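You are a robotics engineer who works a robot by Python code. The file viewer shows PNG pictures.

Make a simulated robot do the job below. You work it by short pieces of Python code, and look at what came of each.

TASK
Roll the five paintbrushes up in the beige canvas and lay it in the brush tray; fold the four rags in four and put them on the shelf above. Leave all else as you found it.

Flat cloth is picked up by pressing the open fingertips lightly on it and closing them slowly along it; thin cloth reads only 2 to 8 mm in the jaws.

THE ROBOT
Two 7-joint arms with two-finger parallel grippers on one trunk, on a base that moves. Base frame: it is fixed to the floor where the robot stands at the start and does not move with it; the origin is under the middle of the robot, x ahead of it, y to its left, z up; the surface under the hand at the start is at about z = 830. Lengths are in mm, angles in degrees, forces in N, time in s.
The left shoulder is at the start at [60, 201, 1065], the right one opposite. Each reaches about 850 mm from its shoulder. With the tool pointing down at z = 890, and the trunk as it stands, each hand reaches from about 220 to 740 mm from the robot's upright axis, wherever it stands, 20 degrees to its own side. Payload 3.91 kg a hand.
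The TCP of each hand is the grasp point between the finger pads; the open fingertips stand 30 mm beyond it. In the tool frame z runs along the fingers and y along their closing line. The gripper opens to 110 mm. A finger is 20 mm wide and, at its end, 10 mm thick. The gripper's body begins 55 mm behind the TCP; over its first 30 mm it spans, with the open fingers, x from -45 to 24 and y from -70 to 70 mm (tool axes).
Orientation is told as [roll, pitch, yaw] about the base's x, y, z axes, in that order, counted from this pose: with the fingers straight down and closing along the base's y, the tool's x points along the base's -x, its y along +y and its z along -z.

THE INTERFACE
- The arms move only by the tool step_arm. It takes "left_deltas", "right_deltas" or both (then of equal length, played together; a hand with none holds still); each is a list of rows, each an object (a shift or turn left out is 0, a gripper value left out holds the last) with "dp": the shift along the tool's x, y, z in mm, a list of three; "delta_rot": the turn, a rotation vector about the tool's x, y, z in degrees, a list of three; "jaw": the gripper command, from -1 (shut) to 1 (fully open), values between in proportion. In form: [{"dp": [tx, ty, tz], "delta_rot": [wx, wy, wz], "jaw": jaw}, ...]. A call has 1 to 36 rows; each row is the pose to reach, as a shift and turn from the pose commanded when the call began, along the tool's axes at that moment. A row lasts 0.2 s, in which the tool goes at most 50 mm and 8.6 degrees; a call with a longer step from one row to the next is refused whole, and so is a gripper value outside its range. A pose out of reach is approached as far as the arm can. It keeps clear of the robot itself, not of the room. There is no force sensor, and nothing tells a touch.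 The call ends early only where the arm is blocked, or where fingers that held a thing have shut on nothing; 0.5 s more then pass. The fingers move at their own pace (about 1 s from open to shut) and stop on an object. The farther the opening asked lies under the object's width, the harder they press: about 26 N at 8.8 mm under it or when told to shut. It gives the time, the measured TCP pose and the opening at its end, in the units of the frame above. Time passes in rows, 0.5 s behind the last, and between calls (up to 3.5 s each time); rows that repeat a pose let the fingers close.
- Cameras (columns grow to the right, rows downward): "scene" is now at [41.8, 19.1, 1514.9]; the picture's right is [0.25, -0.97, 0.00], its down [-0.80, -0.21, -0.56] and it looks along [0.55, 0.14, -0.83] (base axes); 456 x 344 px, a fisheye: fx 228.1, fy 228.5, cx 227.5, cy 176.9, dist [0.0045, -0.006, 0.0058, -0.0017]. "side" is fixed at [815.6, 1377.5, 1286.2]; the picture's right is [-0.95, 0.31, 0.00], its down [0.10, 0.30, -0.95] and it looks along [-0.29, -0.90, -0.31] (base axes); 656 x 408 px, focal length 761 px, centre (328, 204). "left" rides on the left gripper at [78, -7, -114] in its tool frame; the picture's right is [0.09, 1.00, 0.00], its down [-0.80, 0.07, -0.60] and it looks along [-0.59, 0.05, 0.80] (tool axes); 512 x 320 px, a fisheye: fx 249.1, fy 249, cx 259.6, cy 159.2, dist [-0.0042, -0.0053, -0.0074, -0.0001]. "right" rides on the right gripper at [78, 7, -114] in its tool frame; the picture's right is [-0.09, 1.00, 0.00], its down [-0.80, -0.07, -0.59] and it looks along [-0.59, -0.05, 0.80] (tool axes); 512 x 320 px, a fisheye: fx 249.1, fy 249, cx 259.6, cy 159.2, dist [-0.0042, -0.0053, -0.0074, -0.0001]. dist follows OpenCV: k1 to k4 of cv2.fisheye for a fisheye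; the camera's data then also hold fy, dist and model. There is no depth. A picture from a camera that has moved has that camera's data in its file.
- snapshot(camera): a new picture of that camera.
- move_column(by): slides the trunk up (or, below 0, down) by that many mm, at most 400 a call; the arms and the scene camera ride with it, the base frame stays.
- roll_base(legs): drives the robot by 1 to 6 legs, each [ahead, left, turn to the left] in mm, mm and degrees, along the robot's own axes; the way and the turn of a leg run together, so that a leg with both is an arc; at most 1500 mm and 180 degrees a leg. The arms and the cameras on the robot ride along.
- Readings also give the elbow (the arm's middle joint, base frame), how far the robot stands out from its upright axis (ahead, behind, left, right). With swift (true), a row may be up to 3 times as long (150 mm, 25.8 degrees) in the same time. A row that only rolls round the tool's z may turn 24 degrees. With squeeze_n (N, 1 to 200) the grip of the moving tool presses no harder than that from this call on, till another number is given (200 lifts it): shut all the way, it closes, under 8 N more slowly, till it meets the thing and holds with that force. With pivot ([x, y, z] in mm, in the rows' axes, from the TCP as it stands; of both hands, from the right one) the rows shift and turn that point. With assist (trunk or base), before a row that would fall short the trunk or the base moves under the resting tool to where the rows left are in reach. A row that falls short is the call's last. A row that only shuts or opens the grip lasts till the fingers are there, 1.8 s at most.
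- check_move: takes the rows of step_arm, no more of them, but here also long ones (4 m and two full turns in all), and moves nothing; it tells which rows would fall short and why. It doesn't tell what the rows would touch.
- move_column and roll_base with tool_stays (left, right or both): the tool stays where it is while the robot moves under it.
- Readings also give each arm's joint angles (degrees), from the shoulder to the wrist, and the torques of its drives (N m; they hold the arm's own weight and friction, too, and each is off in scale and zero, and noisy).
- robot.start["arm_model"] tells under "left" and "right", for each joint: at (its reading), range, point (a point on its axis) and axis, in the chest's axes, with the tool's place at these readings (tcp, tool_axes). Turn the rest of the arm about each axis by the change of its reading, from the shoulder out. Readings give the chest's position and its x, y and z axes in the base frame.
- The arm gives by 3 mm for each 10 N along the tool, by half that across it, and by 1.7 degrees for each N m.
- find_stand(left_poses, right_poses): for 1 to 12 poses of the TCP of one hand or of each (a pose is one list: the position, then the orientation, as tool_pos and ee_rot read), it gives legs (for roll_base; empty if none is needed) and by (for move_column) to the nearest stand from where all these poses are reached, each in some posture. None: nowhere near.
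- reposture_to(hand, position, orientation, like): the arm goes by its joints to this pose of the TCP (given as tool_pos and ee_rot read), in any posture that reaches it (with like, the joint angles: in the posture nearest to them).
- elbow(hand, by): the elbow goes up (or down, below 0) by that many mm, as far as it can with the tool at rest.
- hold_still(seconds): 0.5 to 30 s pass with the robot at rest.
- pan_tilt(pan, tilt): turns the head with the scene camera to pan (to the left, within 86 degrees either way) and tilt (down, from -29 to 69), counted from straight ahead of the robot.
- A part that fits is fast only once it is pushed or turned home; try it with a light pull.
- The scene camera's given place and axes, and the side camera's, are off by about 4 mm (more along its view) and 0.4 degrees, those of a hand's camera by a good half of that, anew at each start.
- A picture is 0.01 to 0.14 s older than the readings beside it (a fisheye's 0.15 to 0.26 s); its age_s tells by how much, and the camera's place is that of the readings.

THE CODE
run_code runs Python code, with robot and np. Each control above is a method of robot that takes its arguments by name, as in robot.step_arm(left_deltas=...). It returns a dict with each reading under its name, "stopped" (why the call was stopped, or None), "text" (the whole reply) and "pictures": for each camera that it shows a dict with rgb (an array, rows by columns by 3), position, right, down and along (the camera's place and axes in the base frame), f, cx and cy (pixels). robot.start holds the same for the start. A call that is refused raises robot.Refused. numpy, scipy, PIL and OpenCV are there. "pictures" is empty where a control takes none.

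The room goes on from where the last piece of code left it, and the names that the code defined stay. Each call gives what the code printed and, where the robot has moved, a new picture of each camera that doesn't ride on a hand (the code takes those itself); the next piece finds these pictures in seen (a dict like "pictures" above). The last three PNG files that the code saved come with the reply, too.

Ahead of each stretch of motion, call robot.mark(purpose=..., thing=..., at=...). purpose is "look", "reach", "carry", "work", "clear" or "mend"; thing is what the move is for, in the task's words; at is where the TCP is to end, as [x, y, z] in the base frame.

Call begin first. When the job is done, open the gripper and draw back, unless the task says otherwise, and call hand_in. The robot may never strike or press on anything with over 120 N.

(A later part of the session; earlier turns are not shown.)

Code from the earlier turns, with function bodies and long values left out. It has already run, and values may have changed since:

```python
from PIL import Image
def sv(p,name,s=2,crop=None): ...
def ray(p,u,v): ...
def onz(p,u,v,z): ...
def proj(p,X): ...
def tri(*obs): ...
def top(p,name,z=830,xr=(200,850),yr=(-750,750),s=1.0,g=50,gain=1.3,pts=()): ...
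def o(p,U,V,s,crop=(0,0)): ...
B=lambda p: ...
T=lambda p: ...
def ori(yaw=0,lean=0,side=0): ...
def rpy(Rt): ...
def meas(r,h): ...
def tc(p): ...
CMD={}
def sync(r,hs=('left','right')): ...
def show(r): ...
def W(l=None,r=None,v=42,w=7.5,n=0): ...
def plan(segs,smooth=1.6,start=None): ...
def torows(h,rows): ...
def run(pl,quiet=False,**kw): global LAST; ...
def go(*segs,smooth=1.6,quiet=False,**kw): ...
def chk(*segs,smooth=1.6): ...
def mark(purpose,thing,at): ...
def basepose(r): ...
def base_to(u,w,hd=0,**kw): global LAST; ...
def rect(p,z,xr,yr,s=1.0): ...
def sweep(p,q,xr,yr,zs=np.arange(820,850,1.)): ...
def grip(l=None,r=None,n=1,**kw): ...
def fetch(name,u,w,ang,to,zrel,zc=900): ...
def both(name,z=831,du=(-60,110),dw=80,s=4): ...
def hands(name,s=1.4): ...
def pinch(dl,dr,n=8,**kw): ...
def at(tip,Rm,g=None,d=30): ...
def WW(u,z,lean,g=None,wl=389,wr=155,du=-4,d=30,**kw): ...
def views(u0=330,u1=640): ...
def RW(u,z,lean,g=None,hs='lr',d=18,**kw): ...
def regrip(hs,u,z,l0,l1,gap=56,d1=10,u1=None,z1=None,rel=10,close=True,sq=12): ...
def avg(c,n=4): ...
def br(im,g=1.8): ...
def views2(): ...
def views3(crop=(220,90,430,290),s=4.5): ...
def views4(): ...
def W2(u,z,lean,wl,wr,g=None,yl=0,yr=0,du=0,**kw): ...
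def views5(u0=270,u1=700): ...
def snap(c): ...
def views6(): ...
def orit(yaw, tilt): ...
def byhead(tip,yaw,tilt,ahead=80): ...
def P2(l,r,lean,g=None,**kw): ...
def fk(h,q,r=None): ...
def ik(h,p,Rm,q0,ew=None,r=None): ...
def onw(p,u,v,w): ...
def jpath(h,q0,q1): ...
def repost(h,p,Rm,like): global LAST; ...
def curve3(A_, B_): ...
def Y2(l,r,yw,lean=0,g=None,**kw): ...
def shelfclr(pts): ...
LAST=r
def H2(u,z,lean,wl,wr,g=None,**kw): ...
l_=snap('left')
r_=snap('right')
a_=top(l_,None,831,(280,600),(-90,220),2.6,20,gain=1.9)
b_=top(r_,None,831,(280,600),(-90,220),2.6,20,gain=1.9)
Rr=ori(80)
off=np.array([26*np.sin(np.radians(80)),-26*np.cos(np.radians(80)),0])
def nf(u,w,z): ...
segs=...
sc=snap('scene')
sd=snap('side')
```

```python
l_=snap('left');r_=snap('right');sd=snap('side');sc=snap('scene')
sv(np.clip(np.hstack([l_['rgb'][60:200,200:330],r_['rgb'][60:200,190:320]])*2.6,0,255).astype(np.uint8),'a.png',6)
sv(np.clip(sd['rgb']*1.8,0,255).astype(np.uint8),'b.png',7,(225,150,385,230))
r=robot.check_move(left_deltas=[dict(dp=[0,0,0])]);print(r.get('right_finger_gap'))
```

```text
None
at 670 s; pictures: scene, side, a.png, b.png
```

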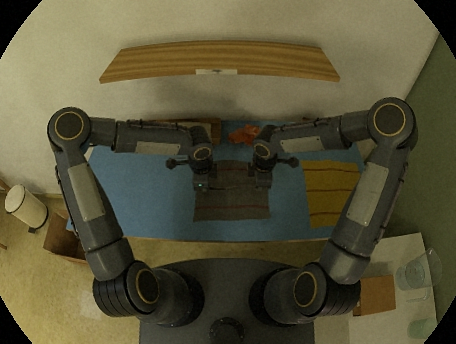

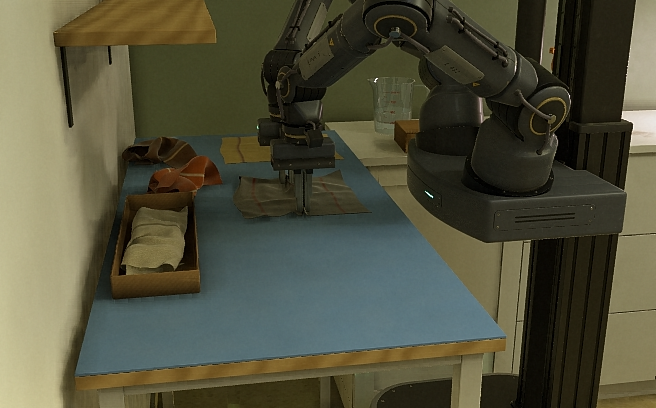

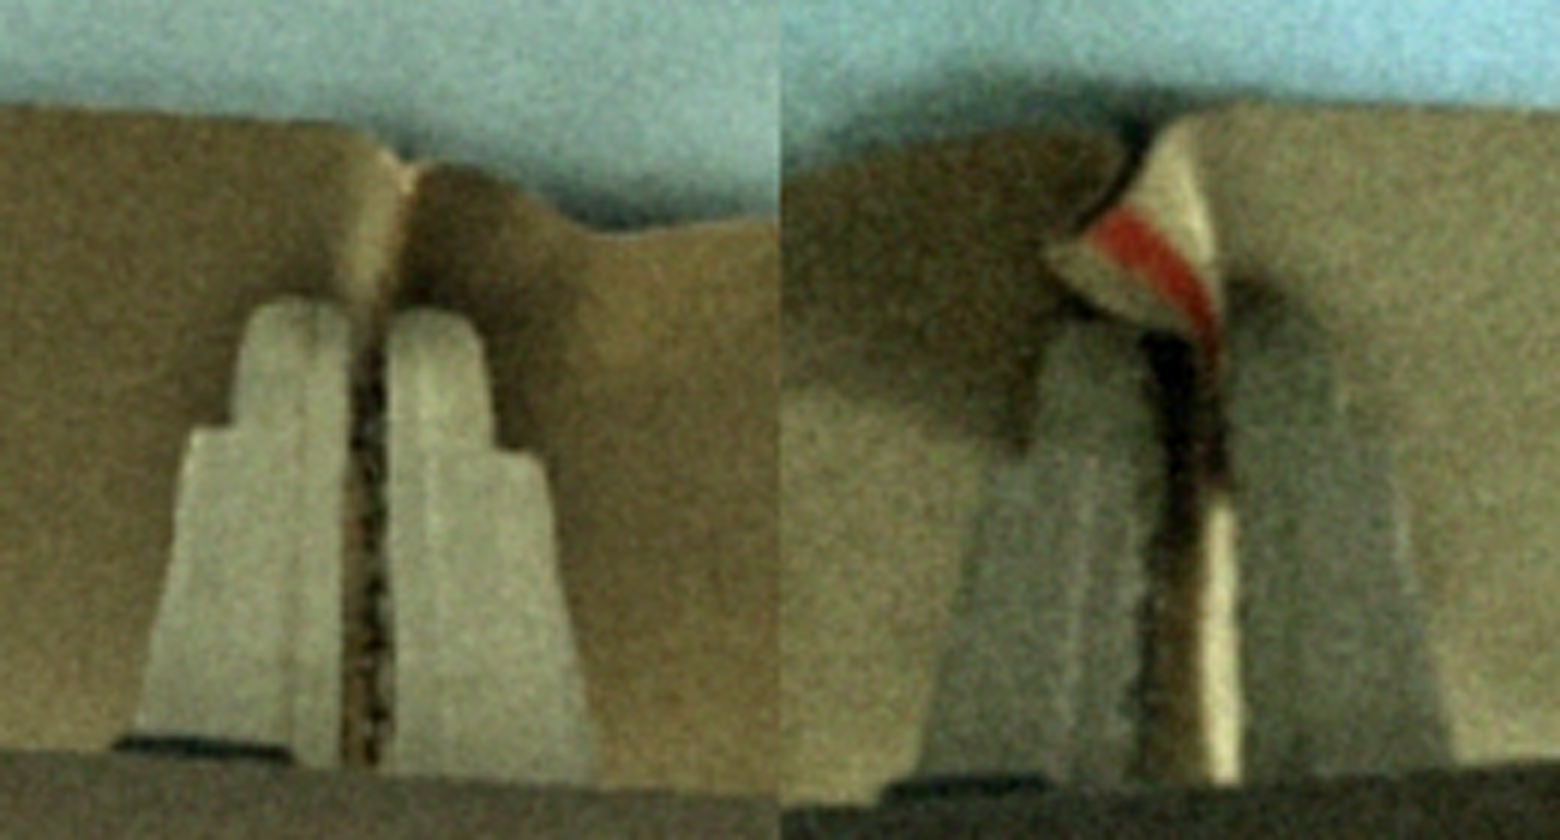

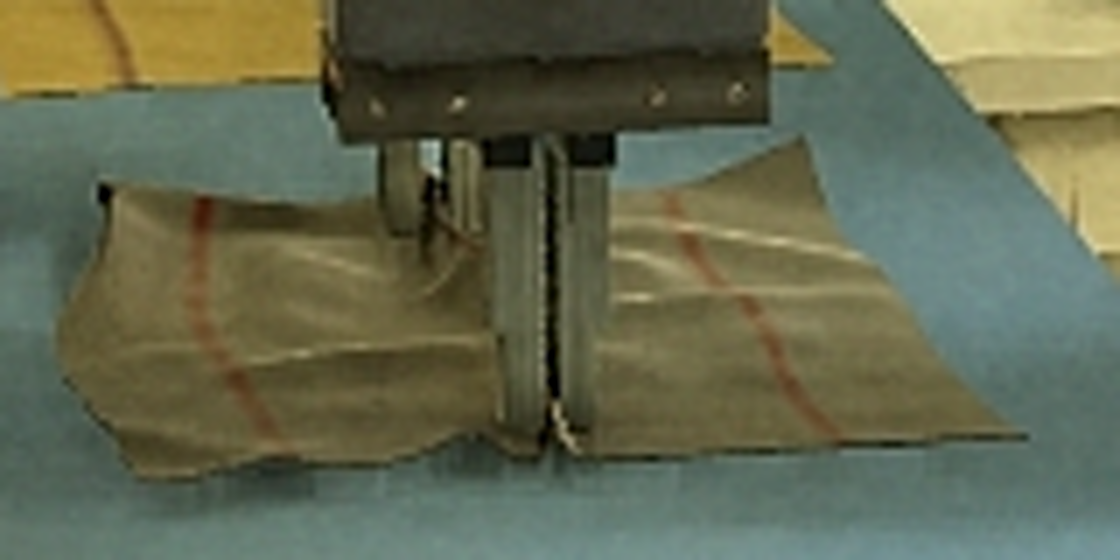

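```python
mark('work','grey rag',[355,63,1010])
go(H2(422,880,0,154,-29,v=25),H2(400,955,0,155,-31,v=30),H2(355,980,0,155,-31,v=25))
l_=snap('left');r_=snap('right');sd=snap('side');sc=snap('scene')
sv(np.clip(np.hstack([l_['rgb'],r_['rgb']])*1.7,0,255).astype(np.uint8),'a.png',1.6)
sv(np.clip(sd['rgb']*1.8,0,255).astype(np.uint8),'b.png',6,(260,90,420,225))
sv(np.clip(sc['rgb']*1.8,0,255).astype(np.uint8),'c.png',8,(170,160,300,240))
```

```text
t=671.0 stopped=stopped in row 4 (right hand): the held thing left the tool; the commanded pose is now the measured one
 l p=[417.  155.  926.8] err=[ 62.   -0.  -83.2] aerr=0.2 gap=2.1 q=[13, 44, 50, 109, -56, 66, -24] el=[ 300.  417. 1258.]
 r p=[417.  -28.1 926.8] err=[ 62.    2.9 -83.2] aerr=0.3 gap=0.0 q=[6, 34, 32, 112, -45, 57, -36] el=[ 260. -236. 1305.]
clock: 671.0
left_tool_pos: [432.8, 103.0, 926.8]
left_ee_rot: [0.1, 0.2, -97.1]
left_finger_gap: 2.1
left_joint angles: [13.3, 44.4, 49.5, 109.4, -56.3, 66.4, -23.5]
left_joint torques: [-3.14, -13.37, 3.19, -3.22, 0.09, 0.06, -0.07]
left_elbow: [349.0, 377.0, 1258.0]
right_tool_pos: [410.5, -78.7, 926.8]
right_ee_rot: [0.2, 0.2, 83.0]
right_finger_gap: 0.0
right_joint angles: [6.4, 34.3, 32.0, 111.5, -44.7, 56.7, -36.5]
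right_joint torques: [-4.2, -10.5, 2.46, -4.36, -0.05, 0.12, 0.05]
right_elbow: [229.0, -266.0, 1305.0]
left joints allow a turn about the tool's z of: [160.0, -290.0]
right joints allow a turn about the tool's z of: [300.0, -150.0]
trunk travel left (down, up): [-494.0, 96.0]
robot x, y, heading: [21.2, 82.3, -7.0]
stands out: [460.0, 290.0, 410.0, 390.0]
chest position: [22.6, 78.5, 1049.9]
chest axes: [[0.9927, -0.1207, -0.0022], [0.1207, 0.9927, 0.0], [0.0022, -0.0003, 1.0]]
head pan, tilt: [-0.1, 57.1]
stopped in row 4 (right hand): the held thing left the tool; the commanded pose is now the measured one
Traceback (most recent call last):
  File "code161", line 2, in <module>
    go(H2(422,880,0,154,-29,v=25),H2(400,955,0,155,-31,v=30),H2(355,980,0,155,-31,v=25))
    ~~^^^^^^^^^^^^^^^^^^^^^^^^^^^^^^^^^^^^^^^^^^^^^^^^^^^^^^^^^^^^^^^^^^^^^^^^^^^^^^^^^^
  File "code5", line 48, in go
    def go(*segs,smooth=1.6,quiet=False,**kw): return run(plan(segs,smooth),quiet,**kw)
                                                      ~~~^^^^^^^^^^^^^^^^^^^^^^^^^^^^^^
  File "code5", line 45, in run
    show(r);print(r['text']);raise RuntimeError('move fell short')
                             ^^^^^^^^^^^^^^^^^^^^^^^^^^^^^^^^^^^^^
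RuntimeError: move fell short
at 671 s; pictures: scene, side
```

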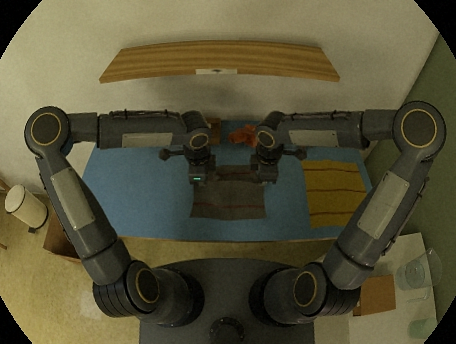

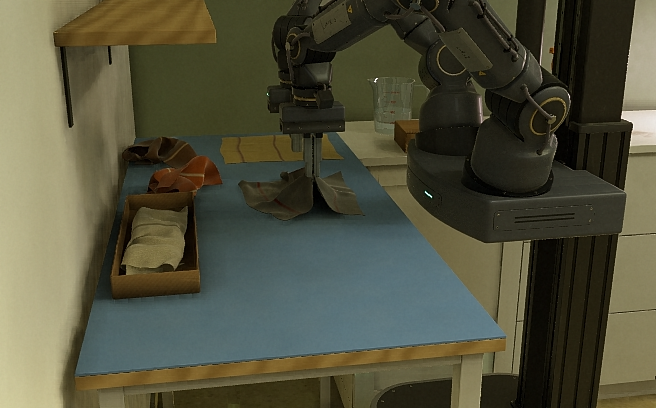

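```python
sync(LAST);CMD['left'][2]=0;CMD['right'][2]=0
l_=snap('left');r_=snap('right');sd=snap('side');sc=snap('scene')
sv(np.clip(np.hstack([l_['rgb'],r_['rgb']])*1.9,0,255).astype(np.uint8),'a.png',1.6)
sv(np.clip(sd['rgb']*1.8,0,255).astype(np.uint8),'b.png',7,(225,130,385,230))
top(r_,'c.png',835,(290,570),(-100,100),4,20,gain=2.3,pts=[CMD['right'][0]])
```

```text
at 671 s; pictures: a.png, b.png, c.png
```

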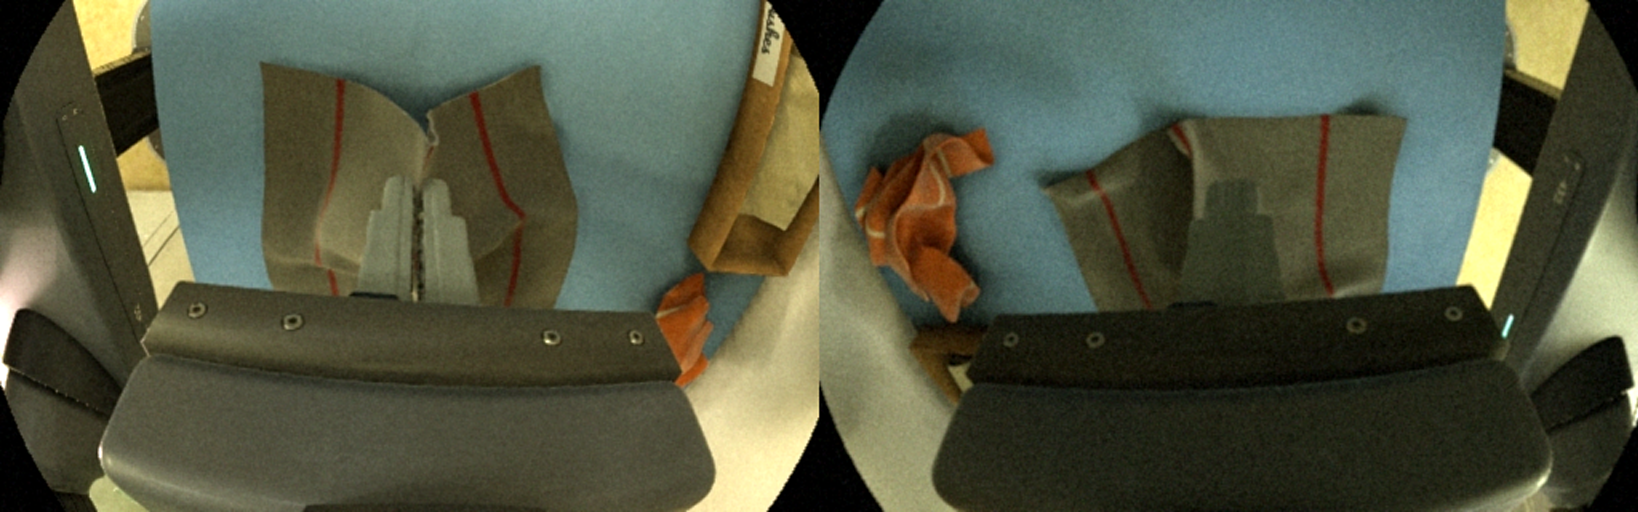

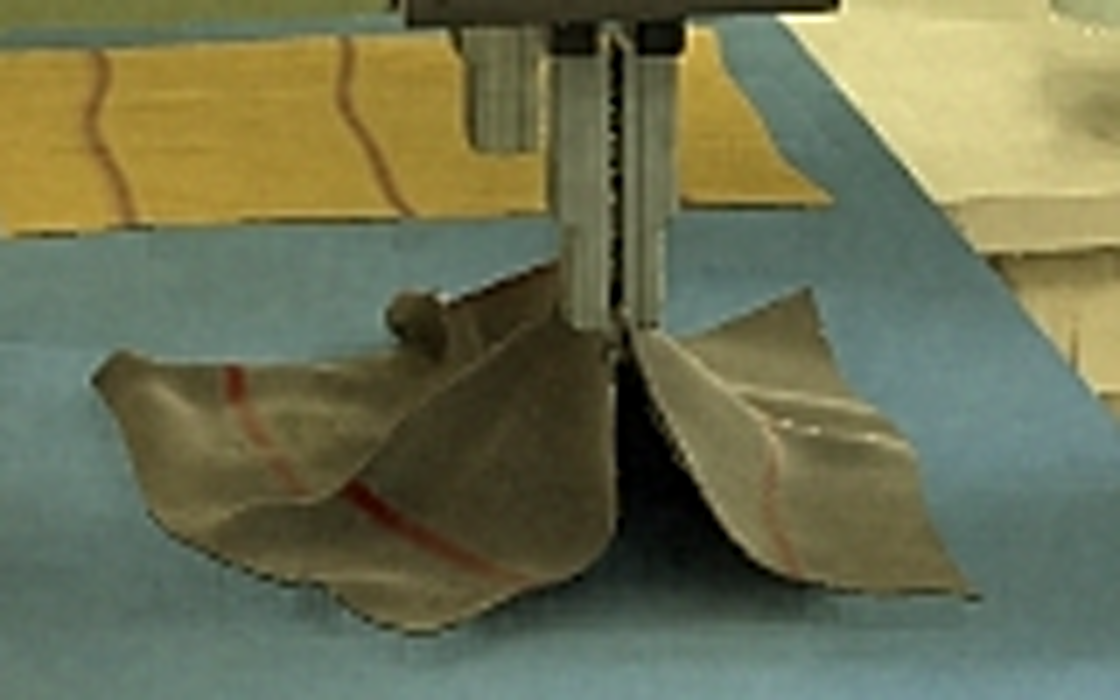

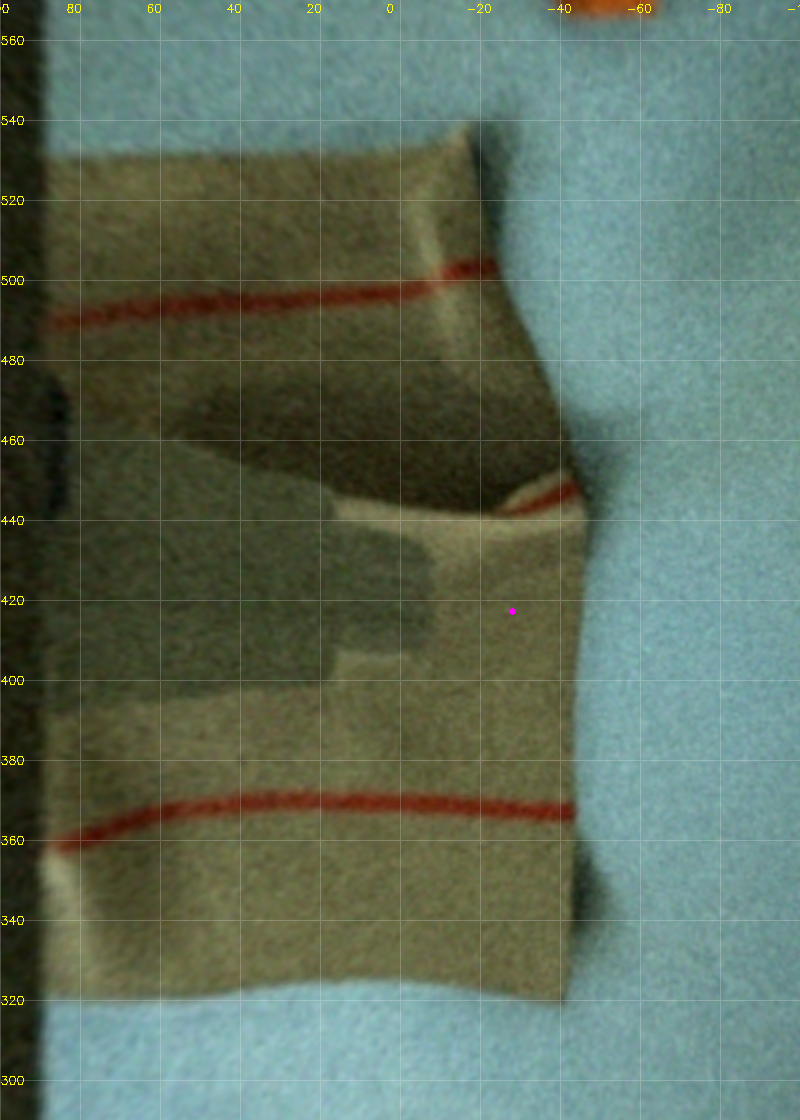

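```python
mark('mend','grey rag',[438,-18,859])
go(W(l=at([425,152,880],ori(-90),0),r=at([438,-18,868],ori(90),54),v=20,n=3),W(r=([438,-18,859],ori(90),54),v=16),smooth=1.0,quiet=True)
pinch(None,[0,2,0])
r_=snap('right')
sv(np.clip(r_['rgb'][40:220,150:370]*2.6,0,255).astype(np.uint8),'a.png',5)
```

```text
t=680.1 stopped=None
 l p=[424.8 151.9 910.3] err=[-0.2 -0.1  0.3] aerr=0.2 gap=2.1 q=[12, 47, 47, 108, -58, 65, -23] el=[ 311.  411. 1248.]
 r p=[437.8 -16.6 861.5] err=[-0.2 -0.6  2.5] aerr=0.3 gap=7.3 q=[4, 45, 26, 109, -53, 50, -32] el=[ 309. -218. 1270.]
at 680 s; pictures: scene, side, a.png
```

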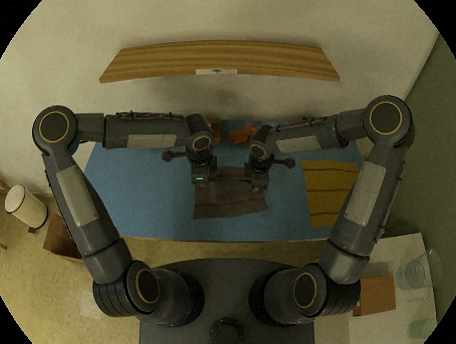

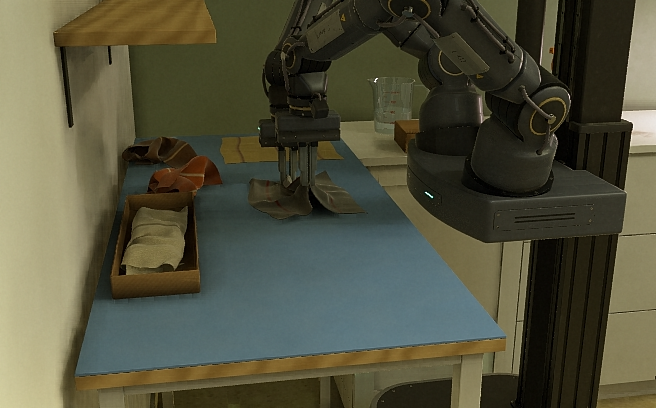

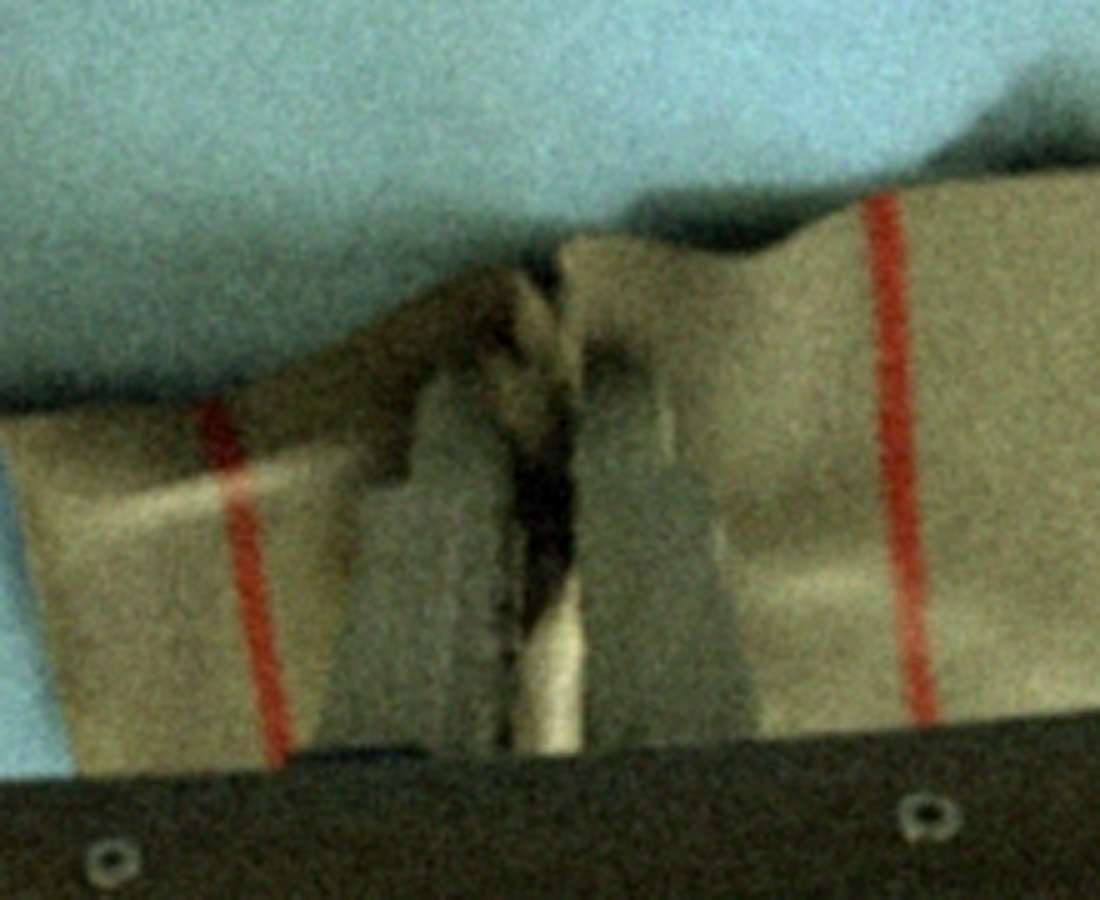

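```python
l_=snap('left');sd=snap('side');sc=snap('scene')
rs=np.mean([snap('right')['rgb'].astype(float) for i in range(6)],0)
sv(np.clip(rs[70:200,205:310]*3.2,0,255).astype(np.uint8),'a.png',8)
ss=np.mean([snap('side')['rgb'].astype(float) for i in range(4)],0)
sv(np.clip(ss*2.2,0,255).astype(np.uint8),'b.png',10,(240,150,350,225))
ss=np.mean([snap('scene')['rgb'].astype(float) for i in range(4)],0)
sv(np.clip(ss*2.2,0,255).astype(np.uint8),'c.png',10,(185,155,285,225))
```

```text
at 680 s; pictures: a.png, b.png, c.png
```

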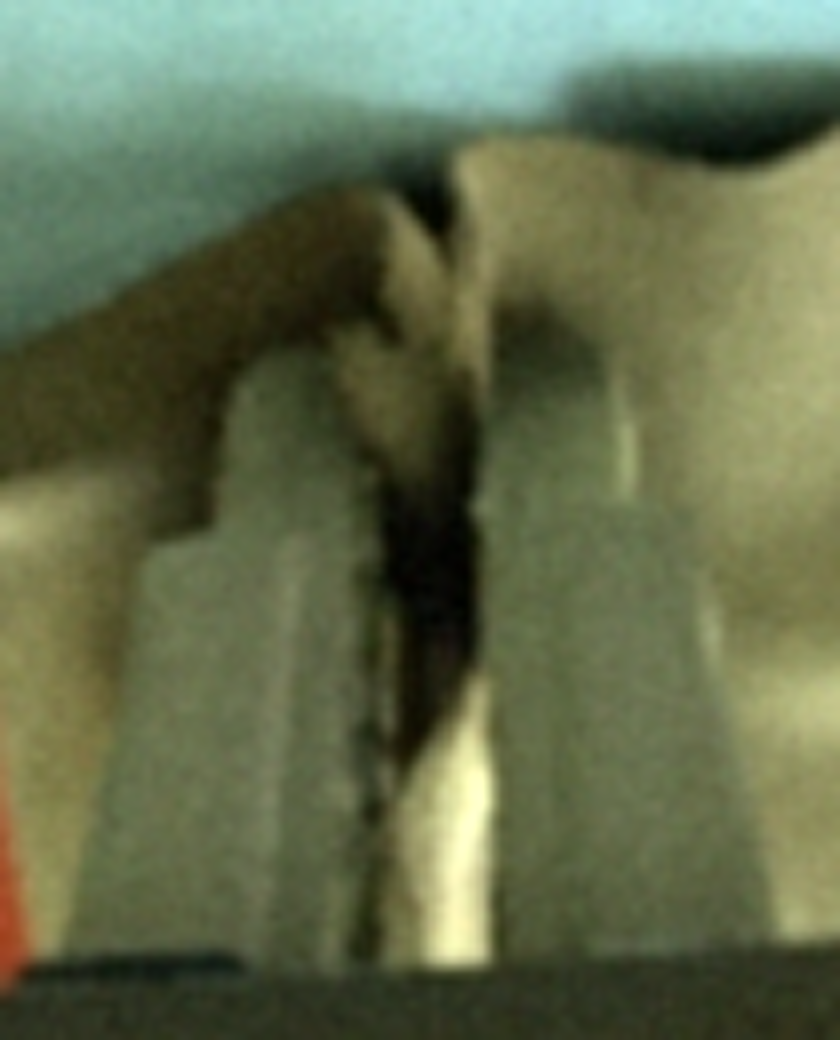

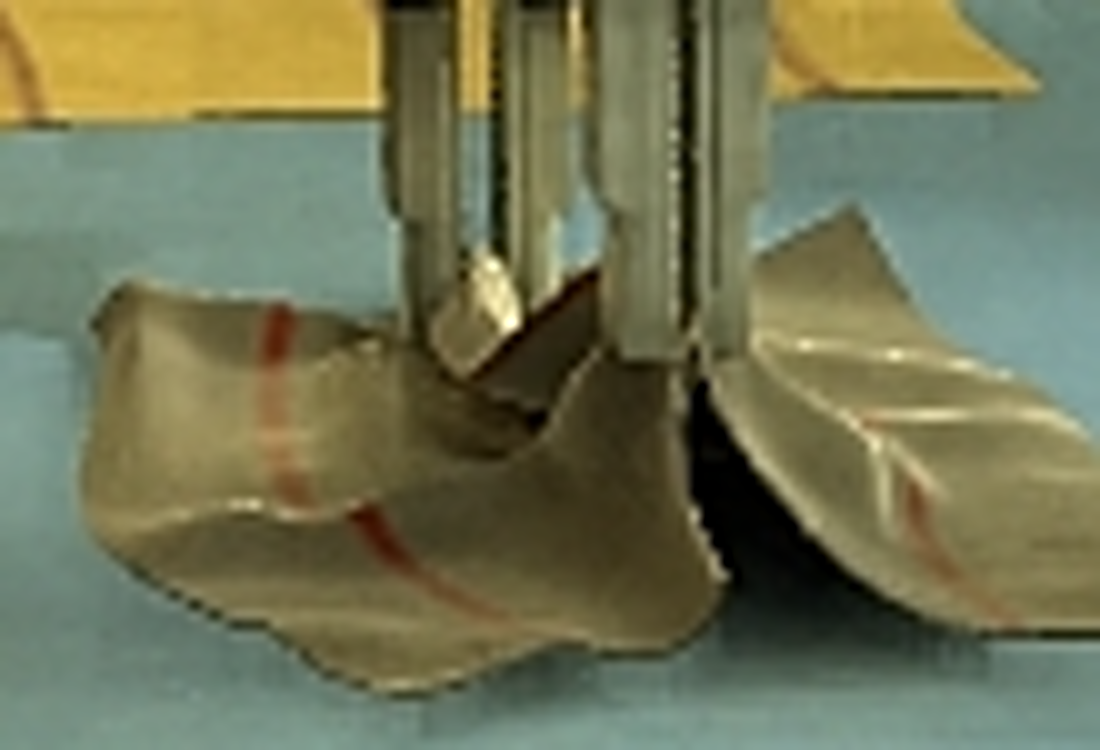

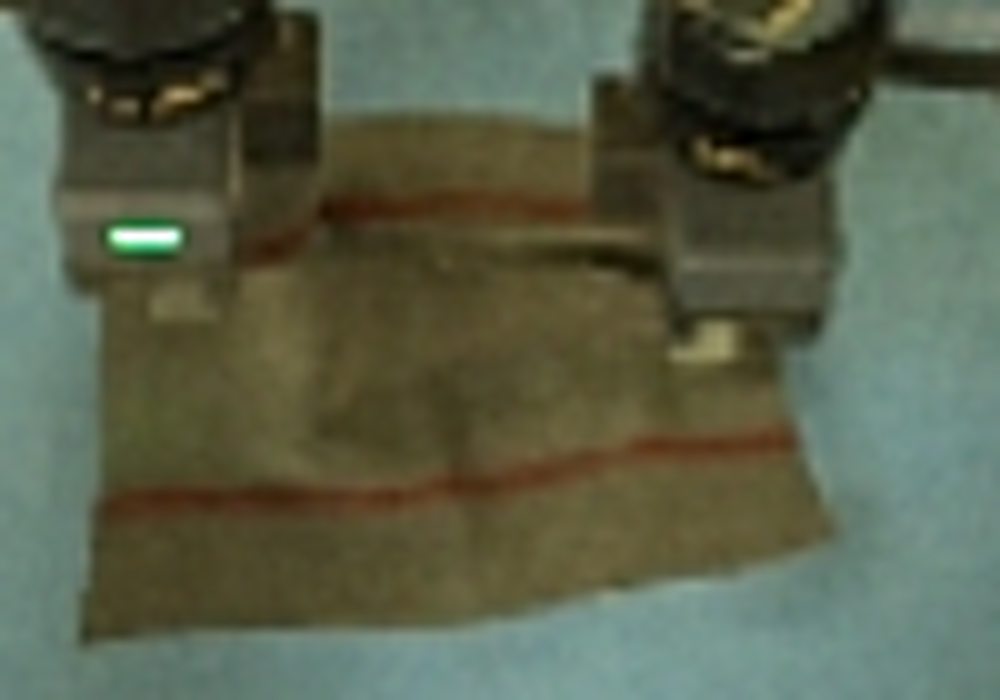

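```python
mark('work','grey rag',[422,65,915])
try:
    go(W(r=at([436,-18,842],ori(90),0),v=6),W(l=at([422,153,885],ori(-90),0),r=at([424,-24,885],ori(90),0),v=20),smooth=1.0)
except RuntimeError as e: pass
l_=snap('left');r_=snap('right');sd=snap('side');sc=snap('scene')
sv(np.clip(np.hstack([l_['rgb'],r_['rgb']])*1.9,0,255).astype(np.uint8),'a.png',1.6)
sv(np.clip(sd['rgb']*1.8,0,255).astype(np.uint8),'b.png',7,(225,130,385,230))
```

```text
t=681.7 stopped=None
 l p=[421.8 153.1 915.1] err=[-0.2  0.1  0.1] aerr=0.2 gap=2.1 q=[13, 46, 48, 109, -58, 65, -23] el=[ 308.  413. 1252.]
 r p=[423.7 -23.6 915.4] err=[-0.3  0.4  0.4] aerr=0.2 gap=3.4 q=[5, 36, 30, 111, -46, 55, -36] el=[ 270. -231. 1300.]
at 682 s; pictures: scene, side, a.png, b.png
```

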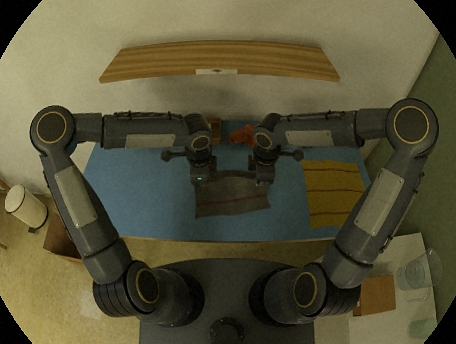

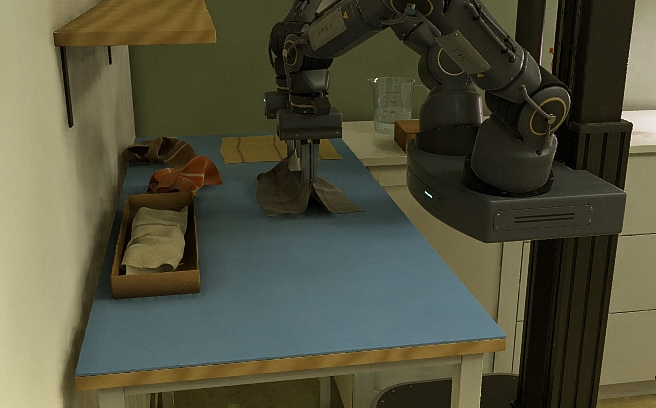

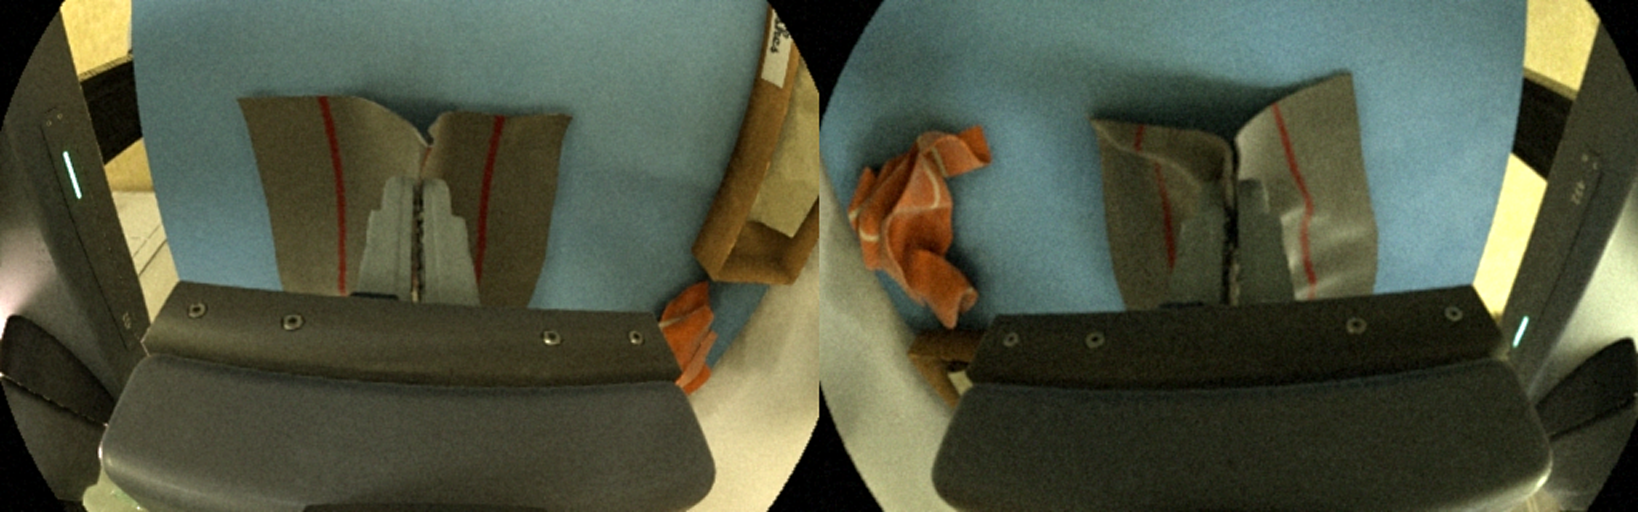

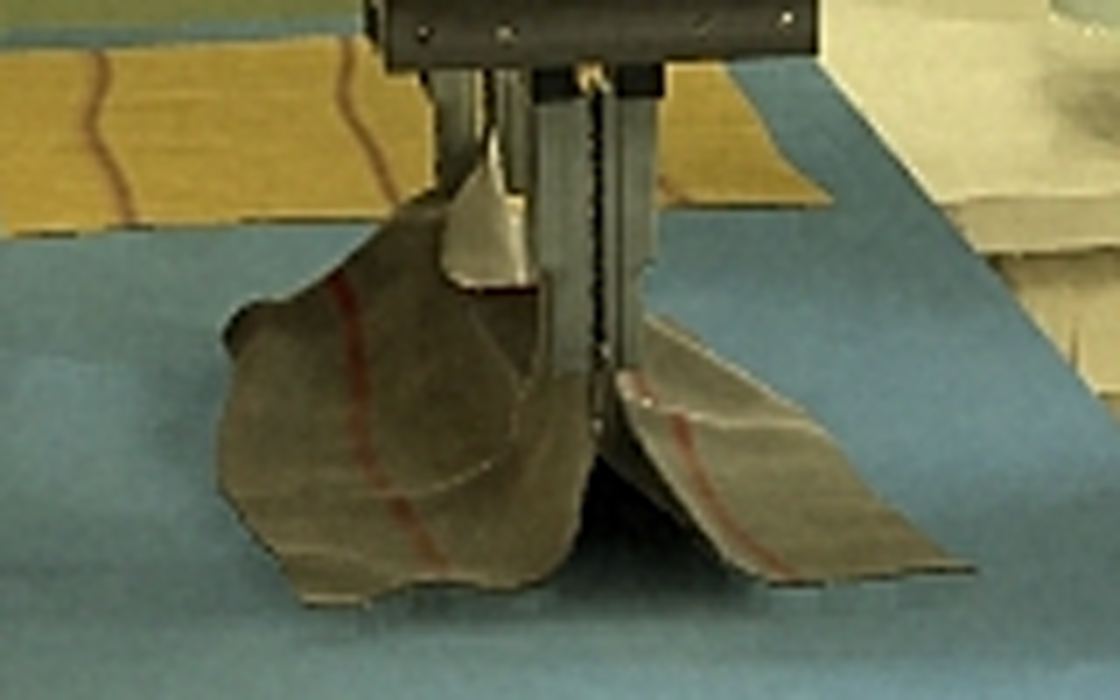

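```python
mark('work','grey rag',[355,63,1005])
go(H2(402,950,0,154,-26,v=28),H2(355,975,0,154,-27,v=25))
l_=snap('left');r_=snap('right');sd=snap('side');sc=snap('scene')
sv(np.clip(np.hstack([l_['rgb'],r_['rgb']])*1.7,0,255).astype(np.uint8),'a.png',1.6)
sv(np.clip(sd['rgb']*1.8,0,255).astype(np.uint8),'b.png',6,(260,90,420,225))
sv(np.clip(sc['rgb']*1.8,0,255).astype(np.uint8),'c.png',8,(170,160,300,240))
```

```text
t=683.6 stopped=None
 l p=[ 354.2  153.9 1005.5] err=[-0.8 -0.1  0.5] aerr=0.3 gap=2.1 q=[15, 30, 60, 115, -43, 72, -24] el=[ 233.  425. 1310.]
 r p=[ 354.5  -26.9 1005.3] err=[-0.5  0.1  0.3] aerr=0.2 gap=3.4 q=[6, 18, 38, 118, -31, 64, -40] el=[ 173. -241. 1349.]
at 685 s; pictures: scene, side, a.png, b.png, c.png
```

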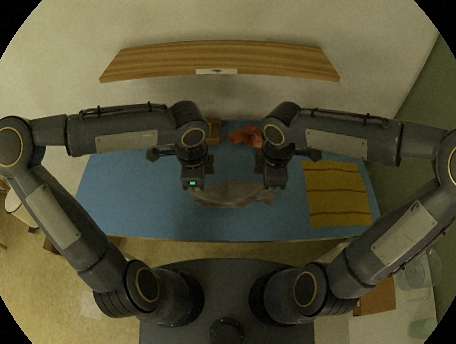

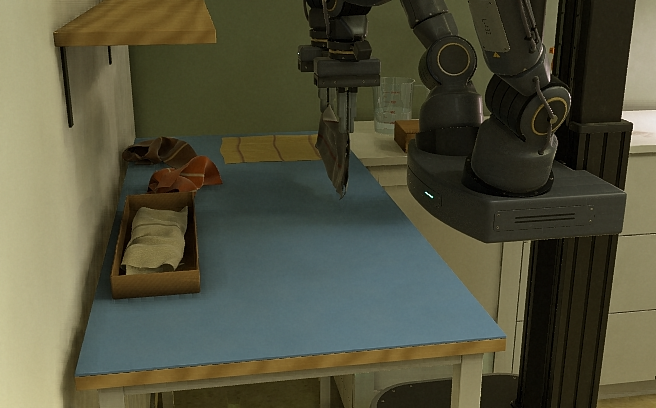

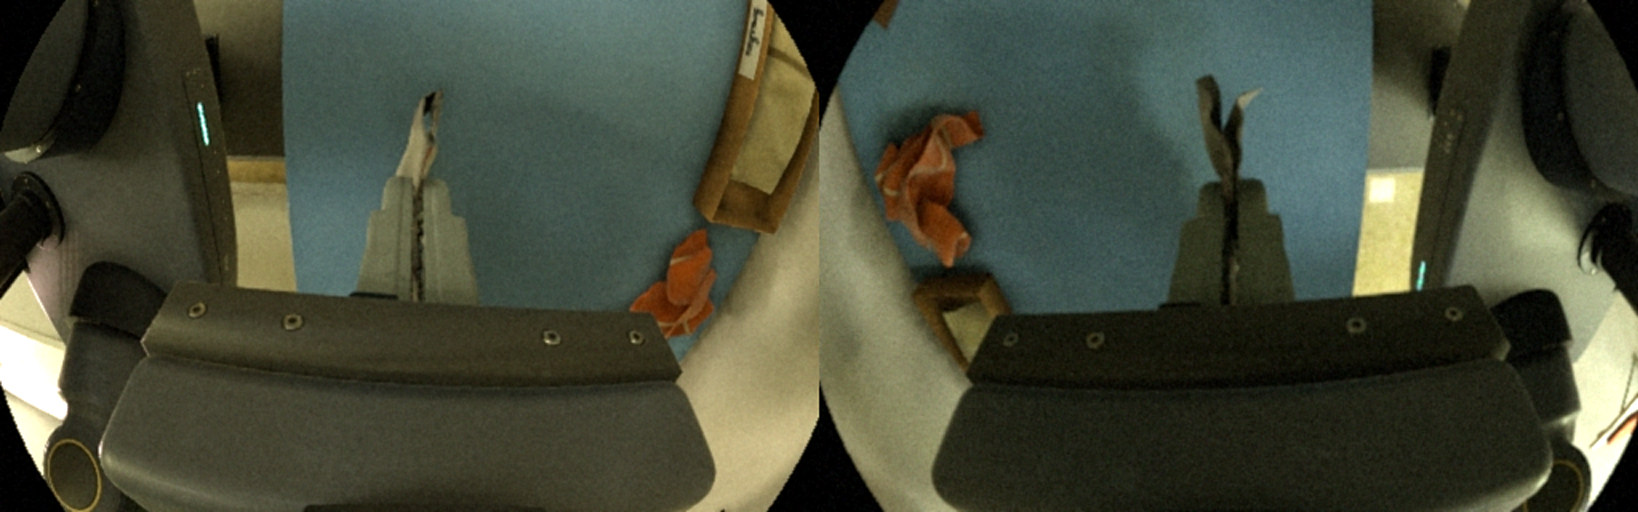

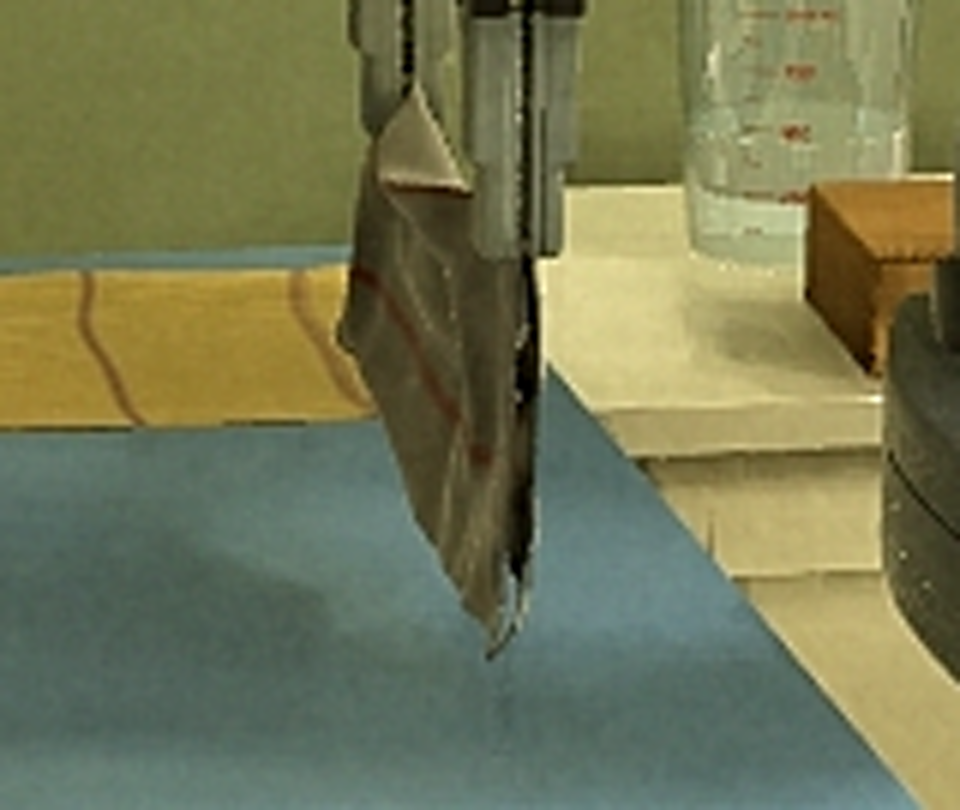

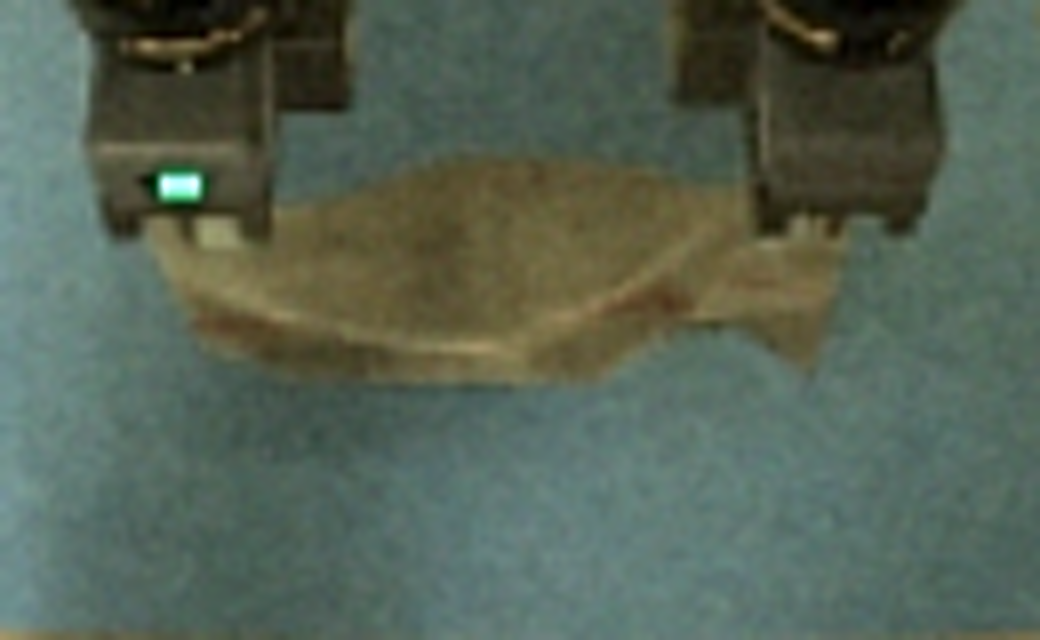

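```python
mark('work','grey rag',[510,63,868])
go(H2(388,950,3,156,-30,v=20),H2(470,868,20,156,-31,v=25),H2(499,841,25,156,-31,v=18))
l_=snap('left');r_=snap('right');sd=snap('side');sc=snap('scene')
sv(np.clip(np.hstack([l_['rgb'],r_['rgb']])*1.7,0,255).astype(np.uint8),'a.png',1.6)
sv(np.clip(sd['rgb']*1.8,0,255).astype(np.uint8),'b.png',7,(215,140,375,230))
top(sc,'c.png',831,(320,580),(-100,230),3,50,gain=1.8)
```

```text
t=688.0 stopped=None
 l p=[511.3 155.7 868.7] err=[-0.3 -0.3  0.5] aerr=0.3 gap=2.1 q=[8, 69, 43, 68, -46, 91, -48] el=[ 383.  367. 1146.]
 r p=[511.  -31.3 868.5] err=[-0.7 -0.3  0.3] aerr=0.3 gap=3.4 q=[6, 62, 28, 71, -35, 85, -57] el=[ 368. -203. 1188.]
at 688 s; pictures: scene, side, a.png, b.png, c.png
```

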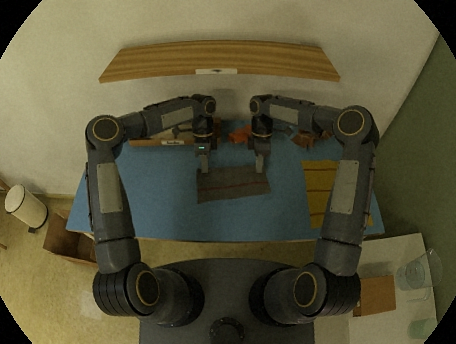

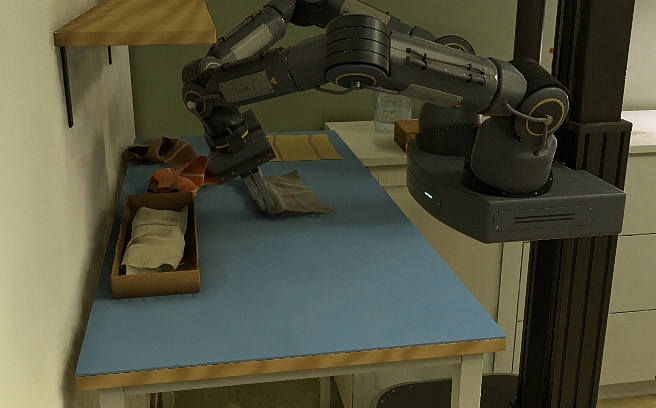

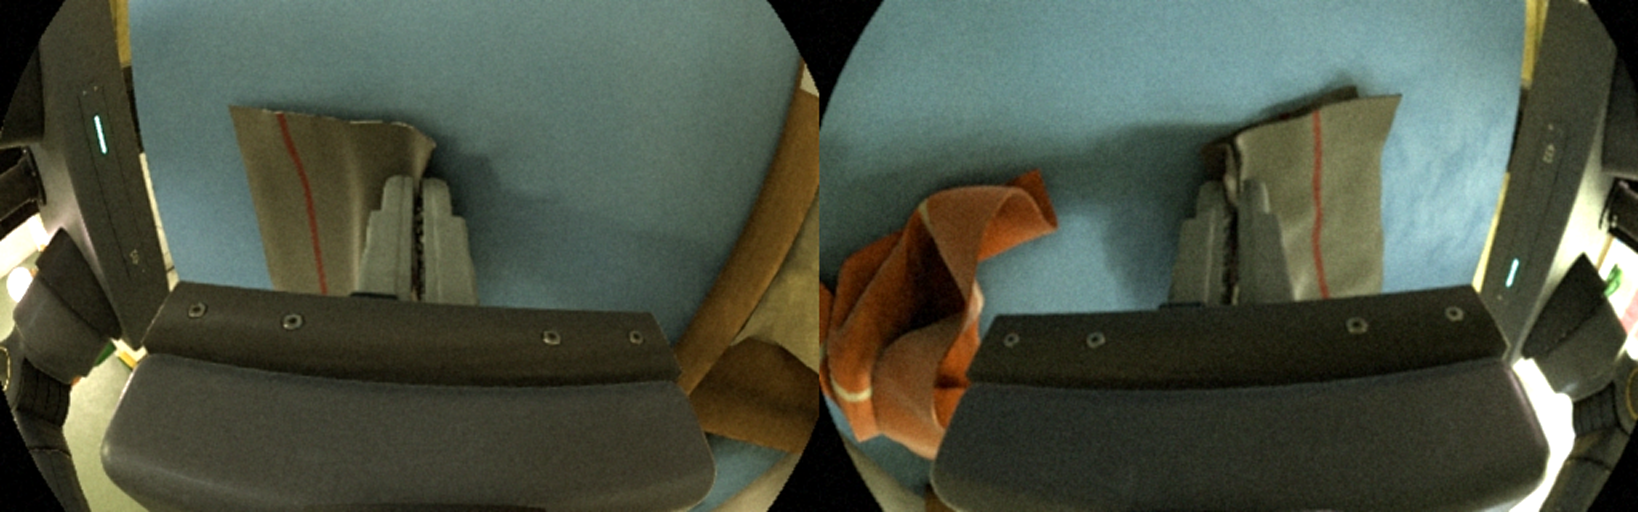

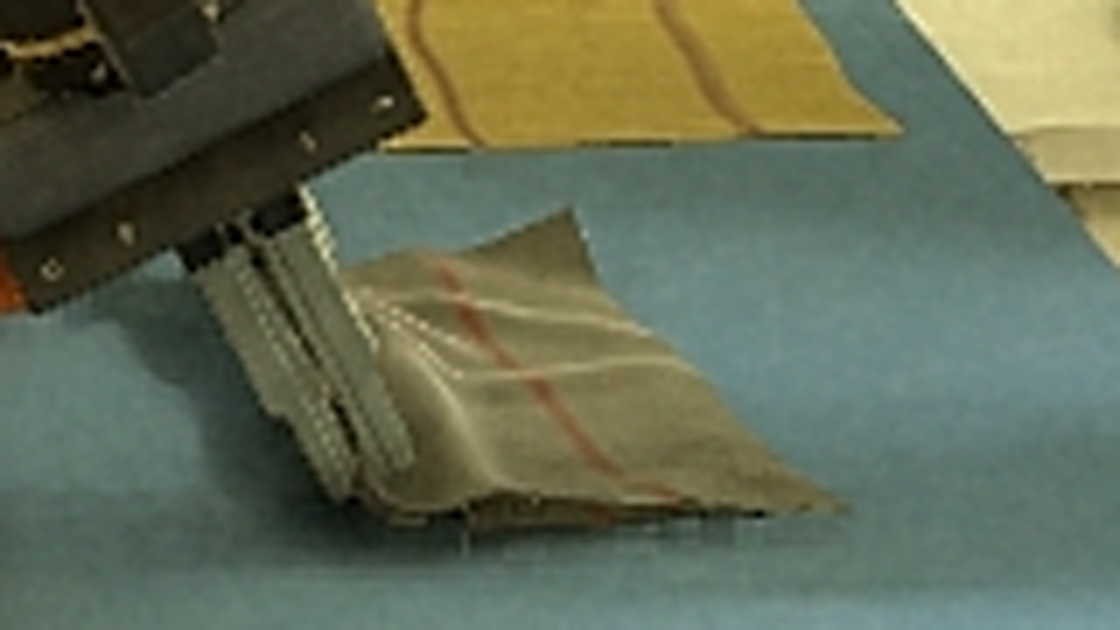

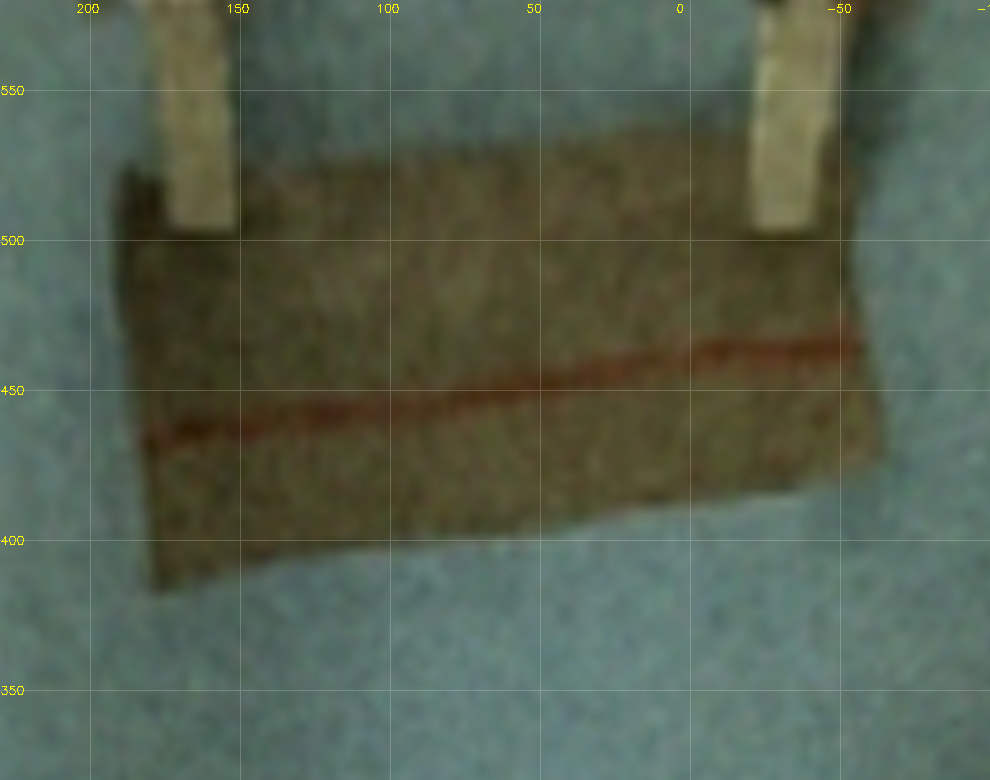

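```python
mark('clear','grey rag',[500,65,930])
go(H2(501,843,25,156,-31,g=18,n=2),H2(514,860,22,156,-31,g=24,v=14),H2(514,890,14,156,-31,g=34,v=25),
   W(l=at([525,130,915],ori(-125,8),56),r=at([450,-30,915],ori(50,3),56)),smooth=1.2)
l_=snap('left');r_=snap('right');sd=snap('side');sc=snap('scene')
a_=top(l_,None,833,(350,580),(-90,220),2.6,20,gain=1.9);b_=top(r_,None,833,(350,580),(-90,220),2.6,20,gain=1.9)
Image.fromarray(np.hstack([a_,b_])).save('a.png')
sv(np.clip(sd['rgb']*1.8,0,255).astype(np.uint8),'b.png',7,(215,140,375,230))
top(sc,'c.png',833,(320,580),(-100,230),3,50,gain=1.8)
```

```text
t=691.3 stopped=None
 l p=[529.  130.1 944.7] err=[-0.2  0.1 -0. ] aerr=0.1 gap=54.3 q=[7, 61, 51, 75, -55, 87, -74] el=[ 363.  373. 1193.]
 r p=[451.6 -30.6 945.2] err=[ 0.  -0.6  0.2] aerr=0.3 gap=56.9 q=[0, 35, 23, 101, -36, 62, -8] el=[ 265. -217. 1310.]
at 691 s; pictures: scene, side, a.png, b.png, c.png
```

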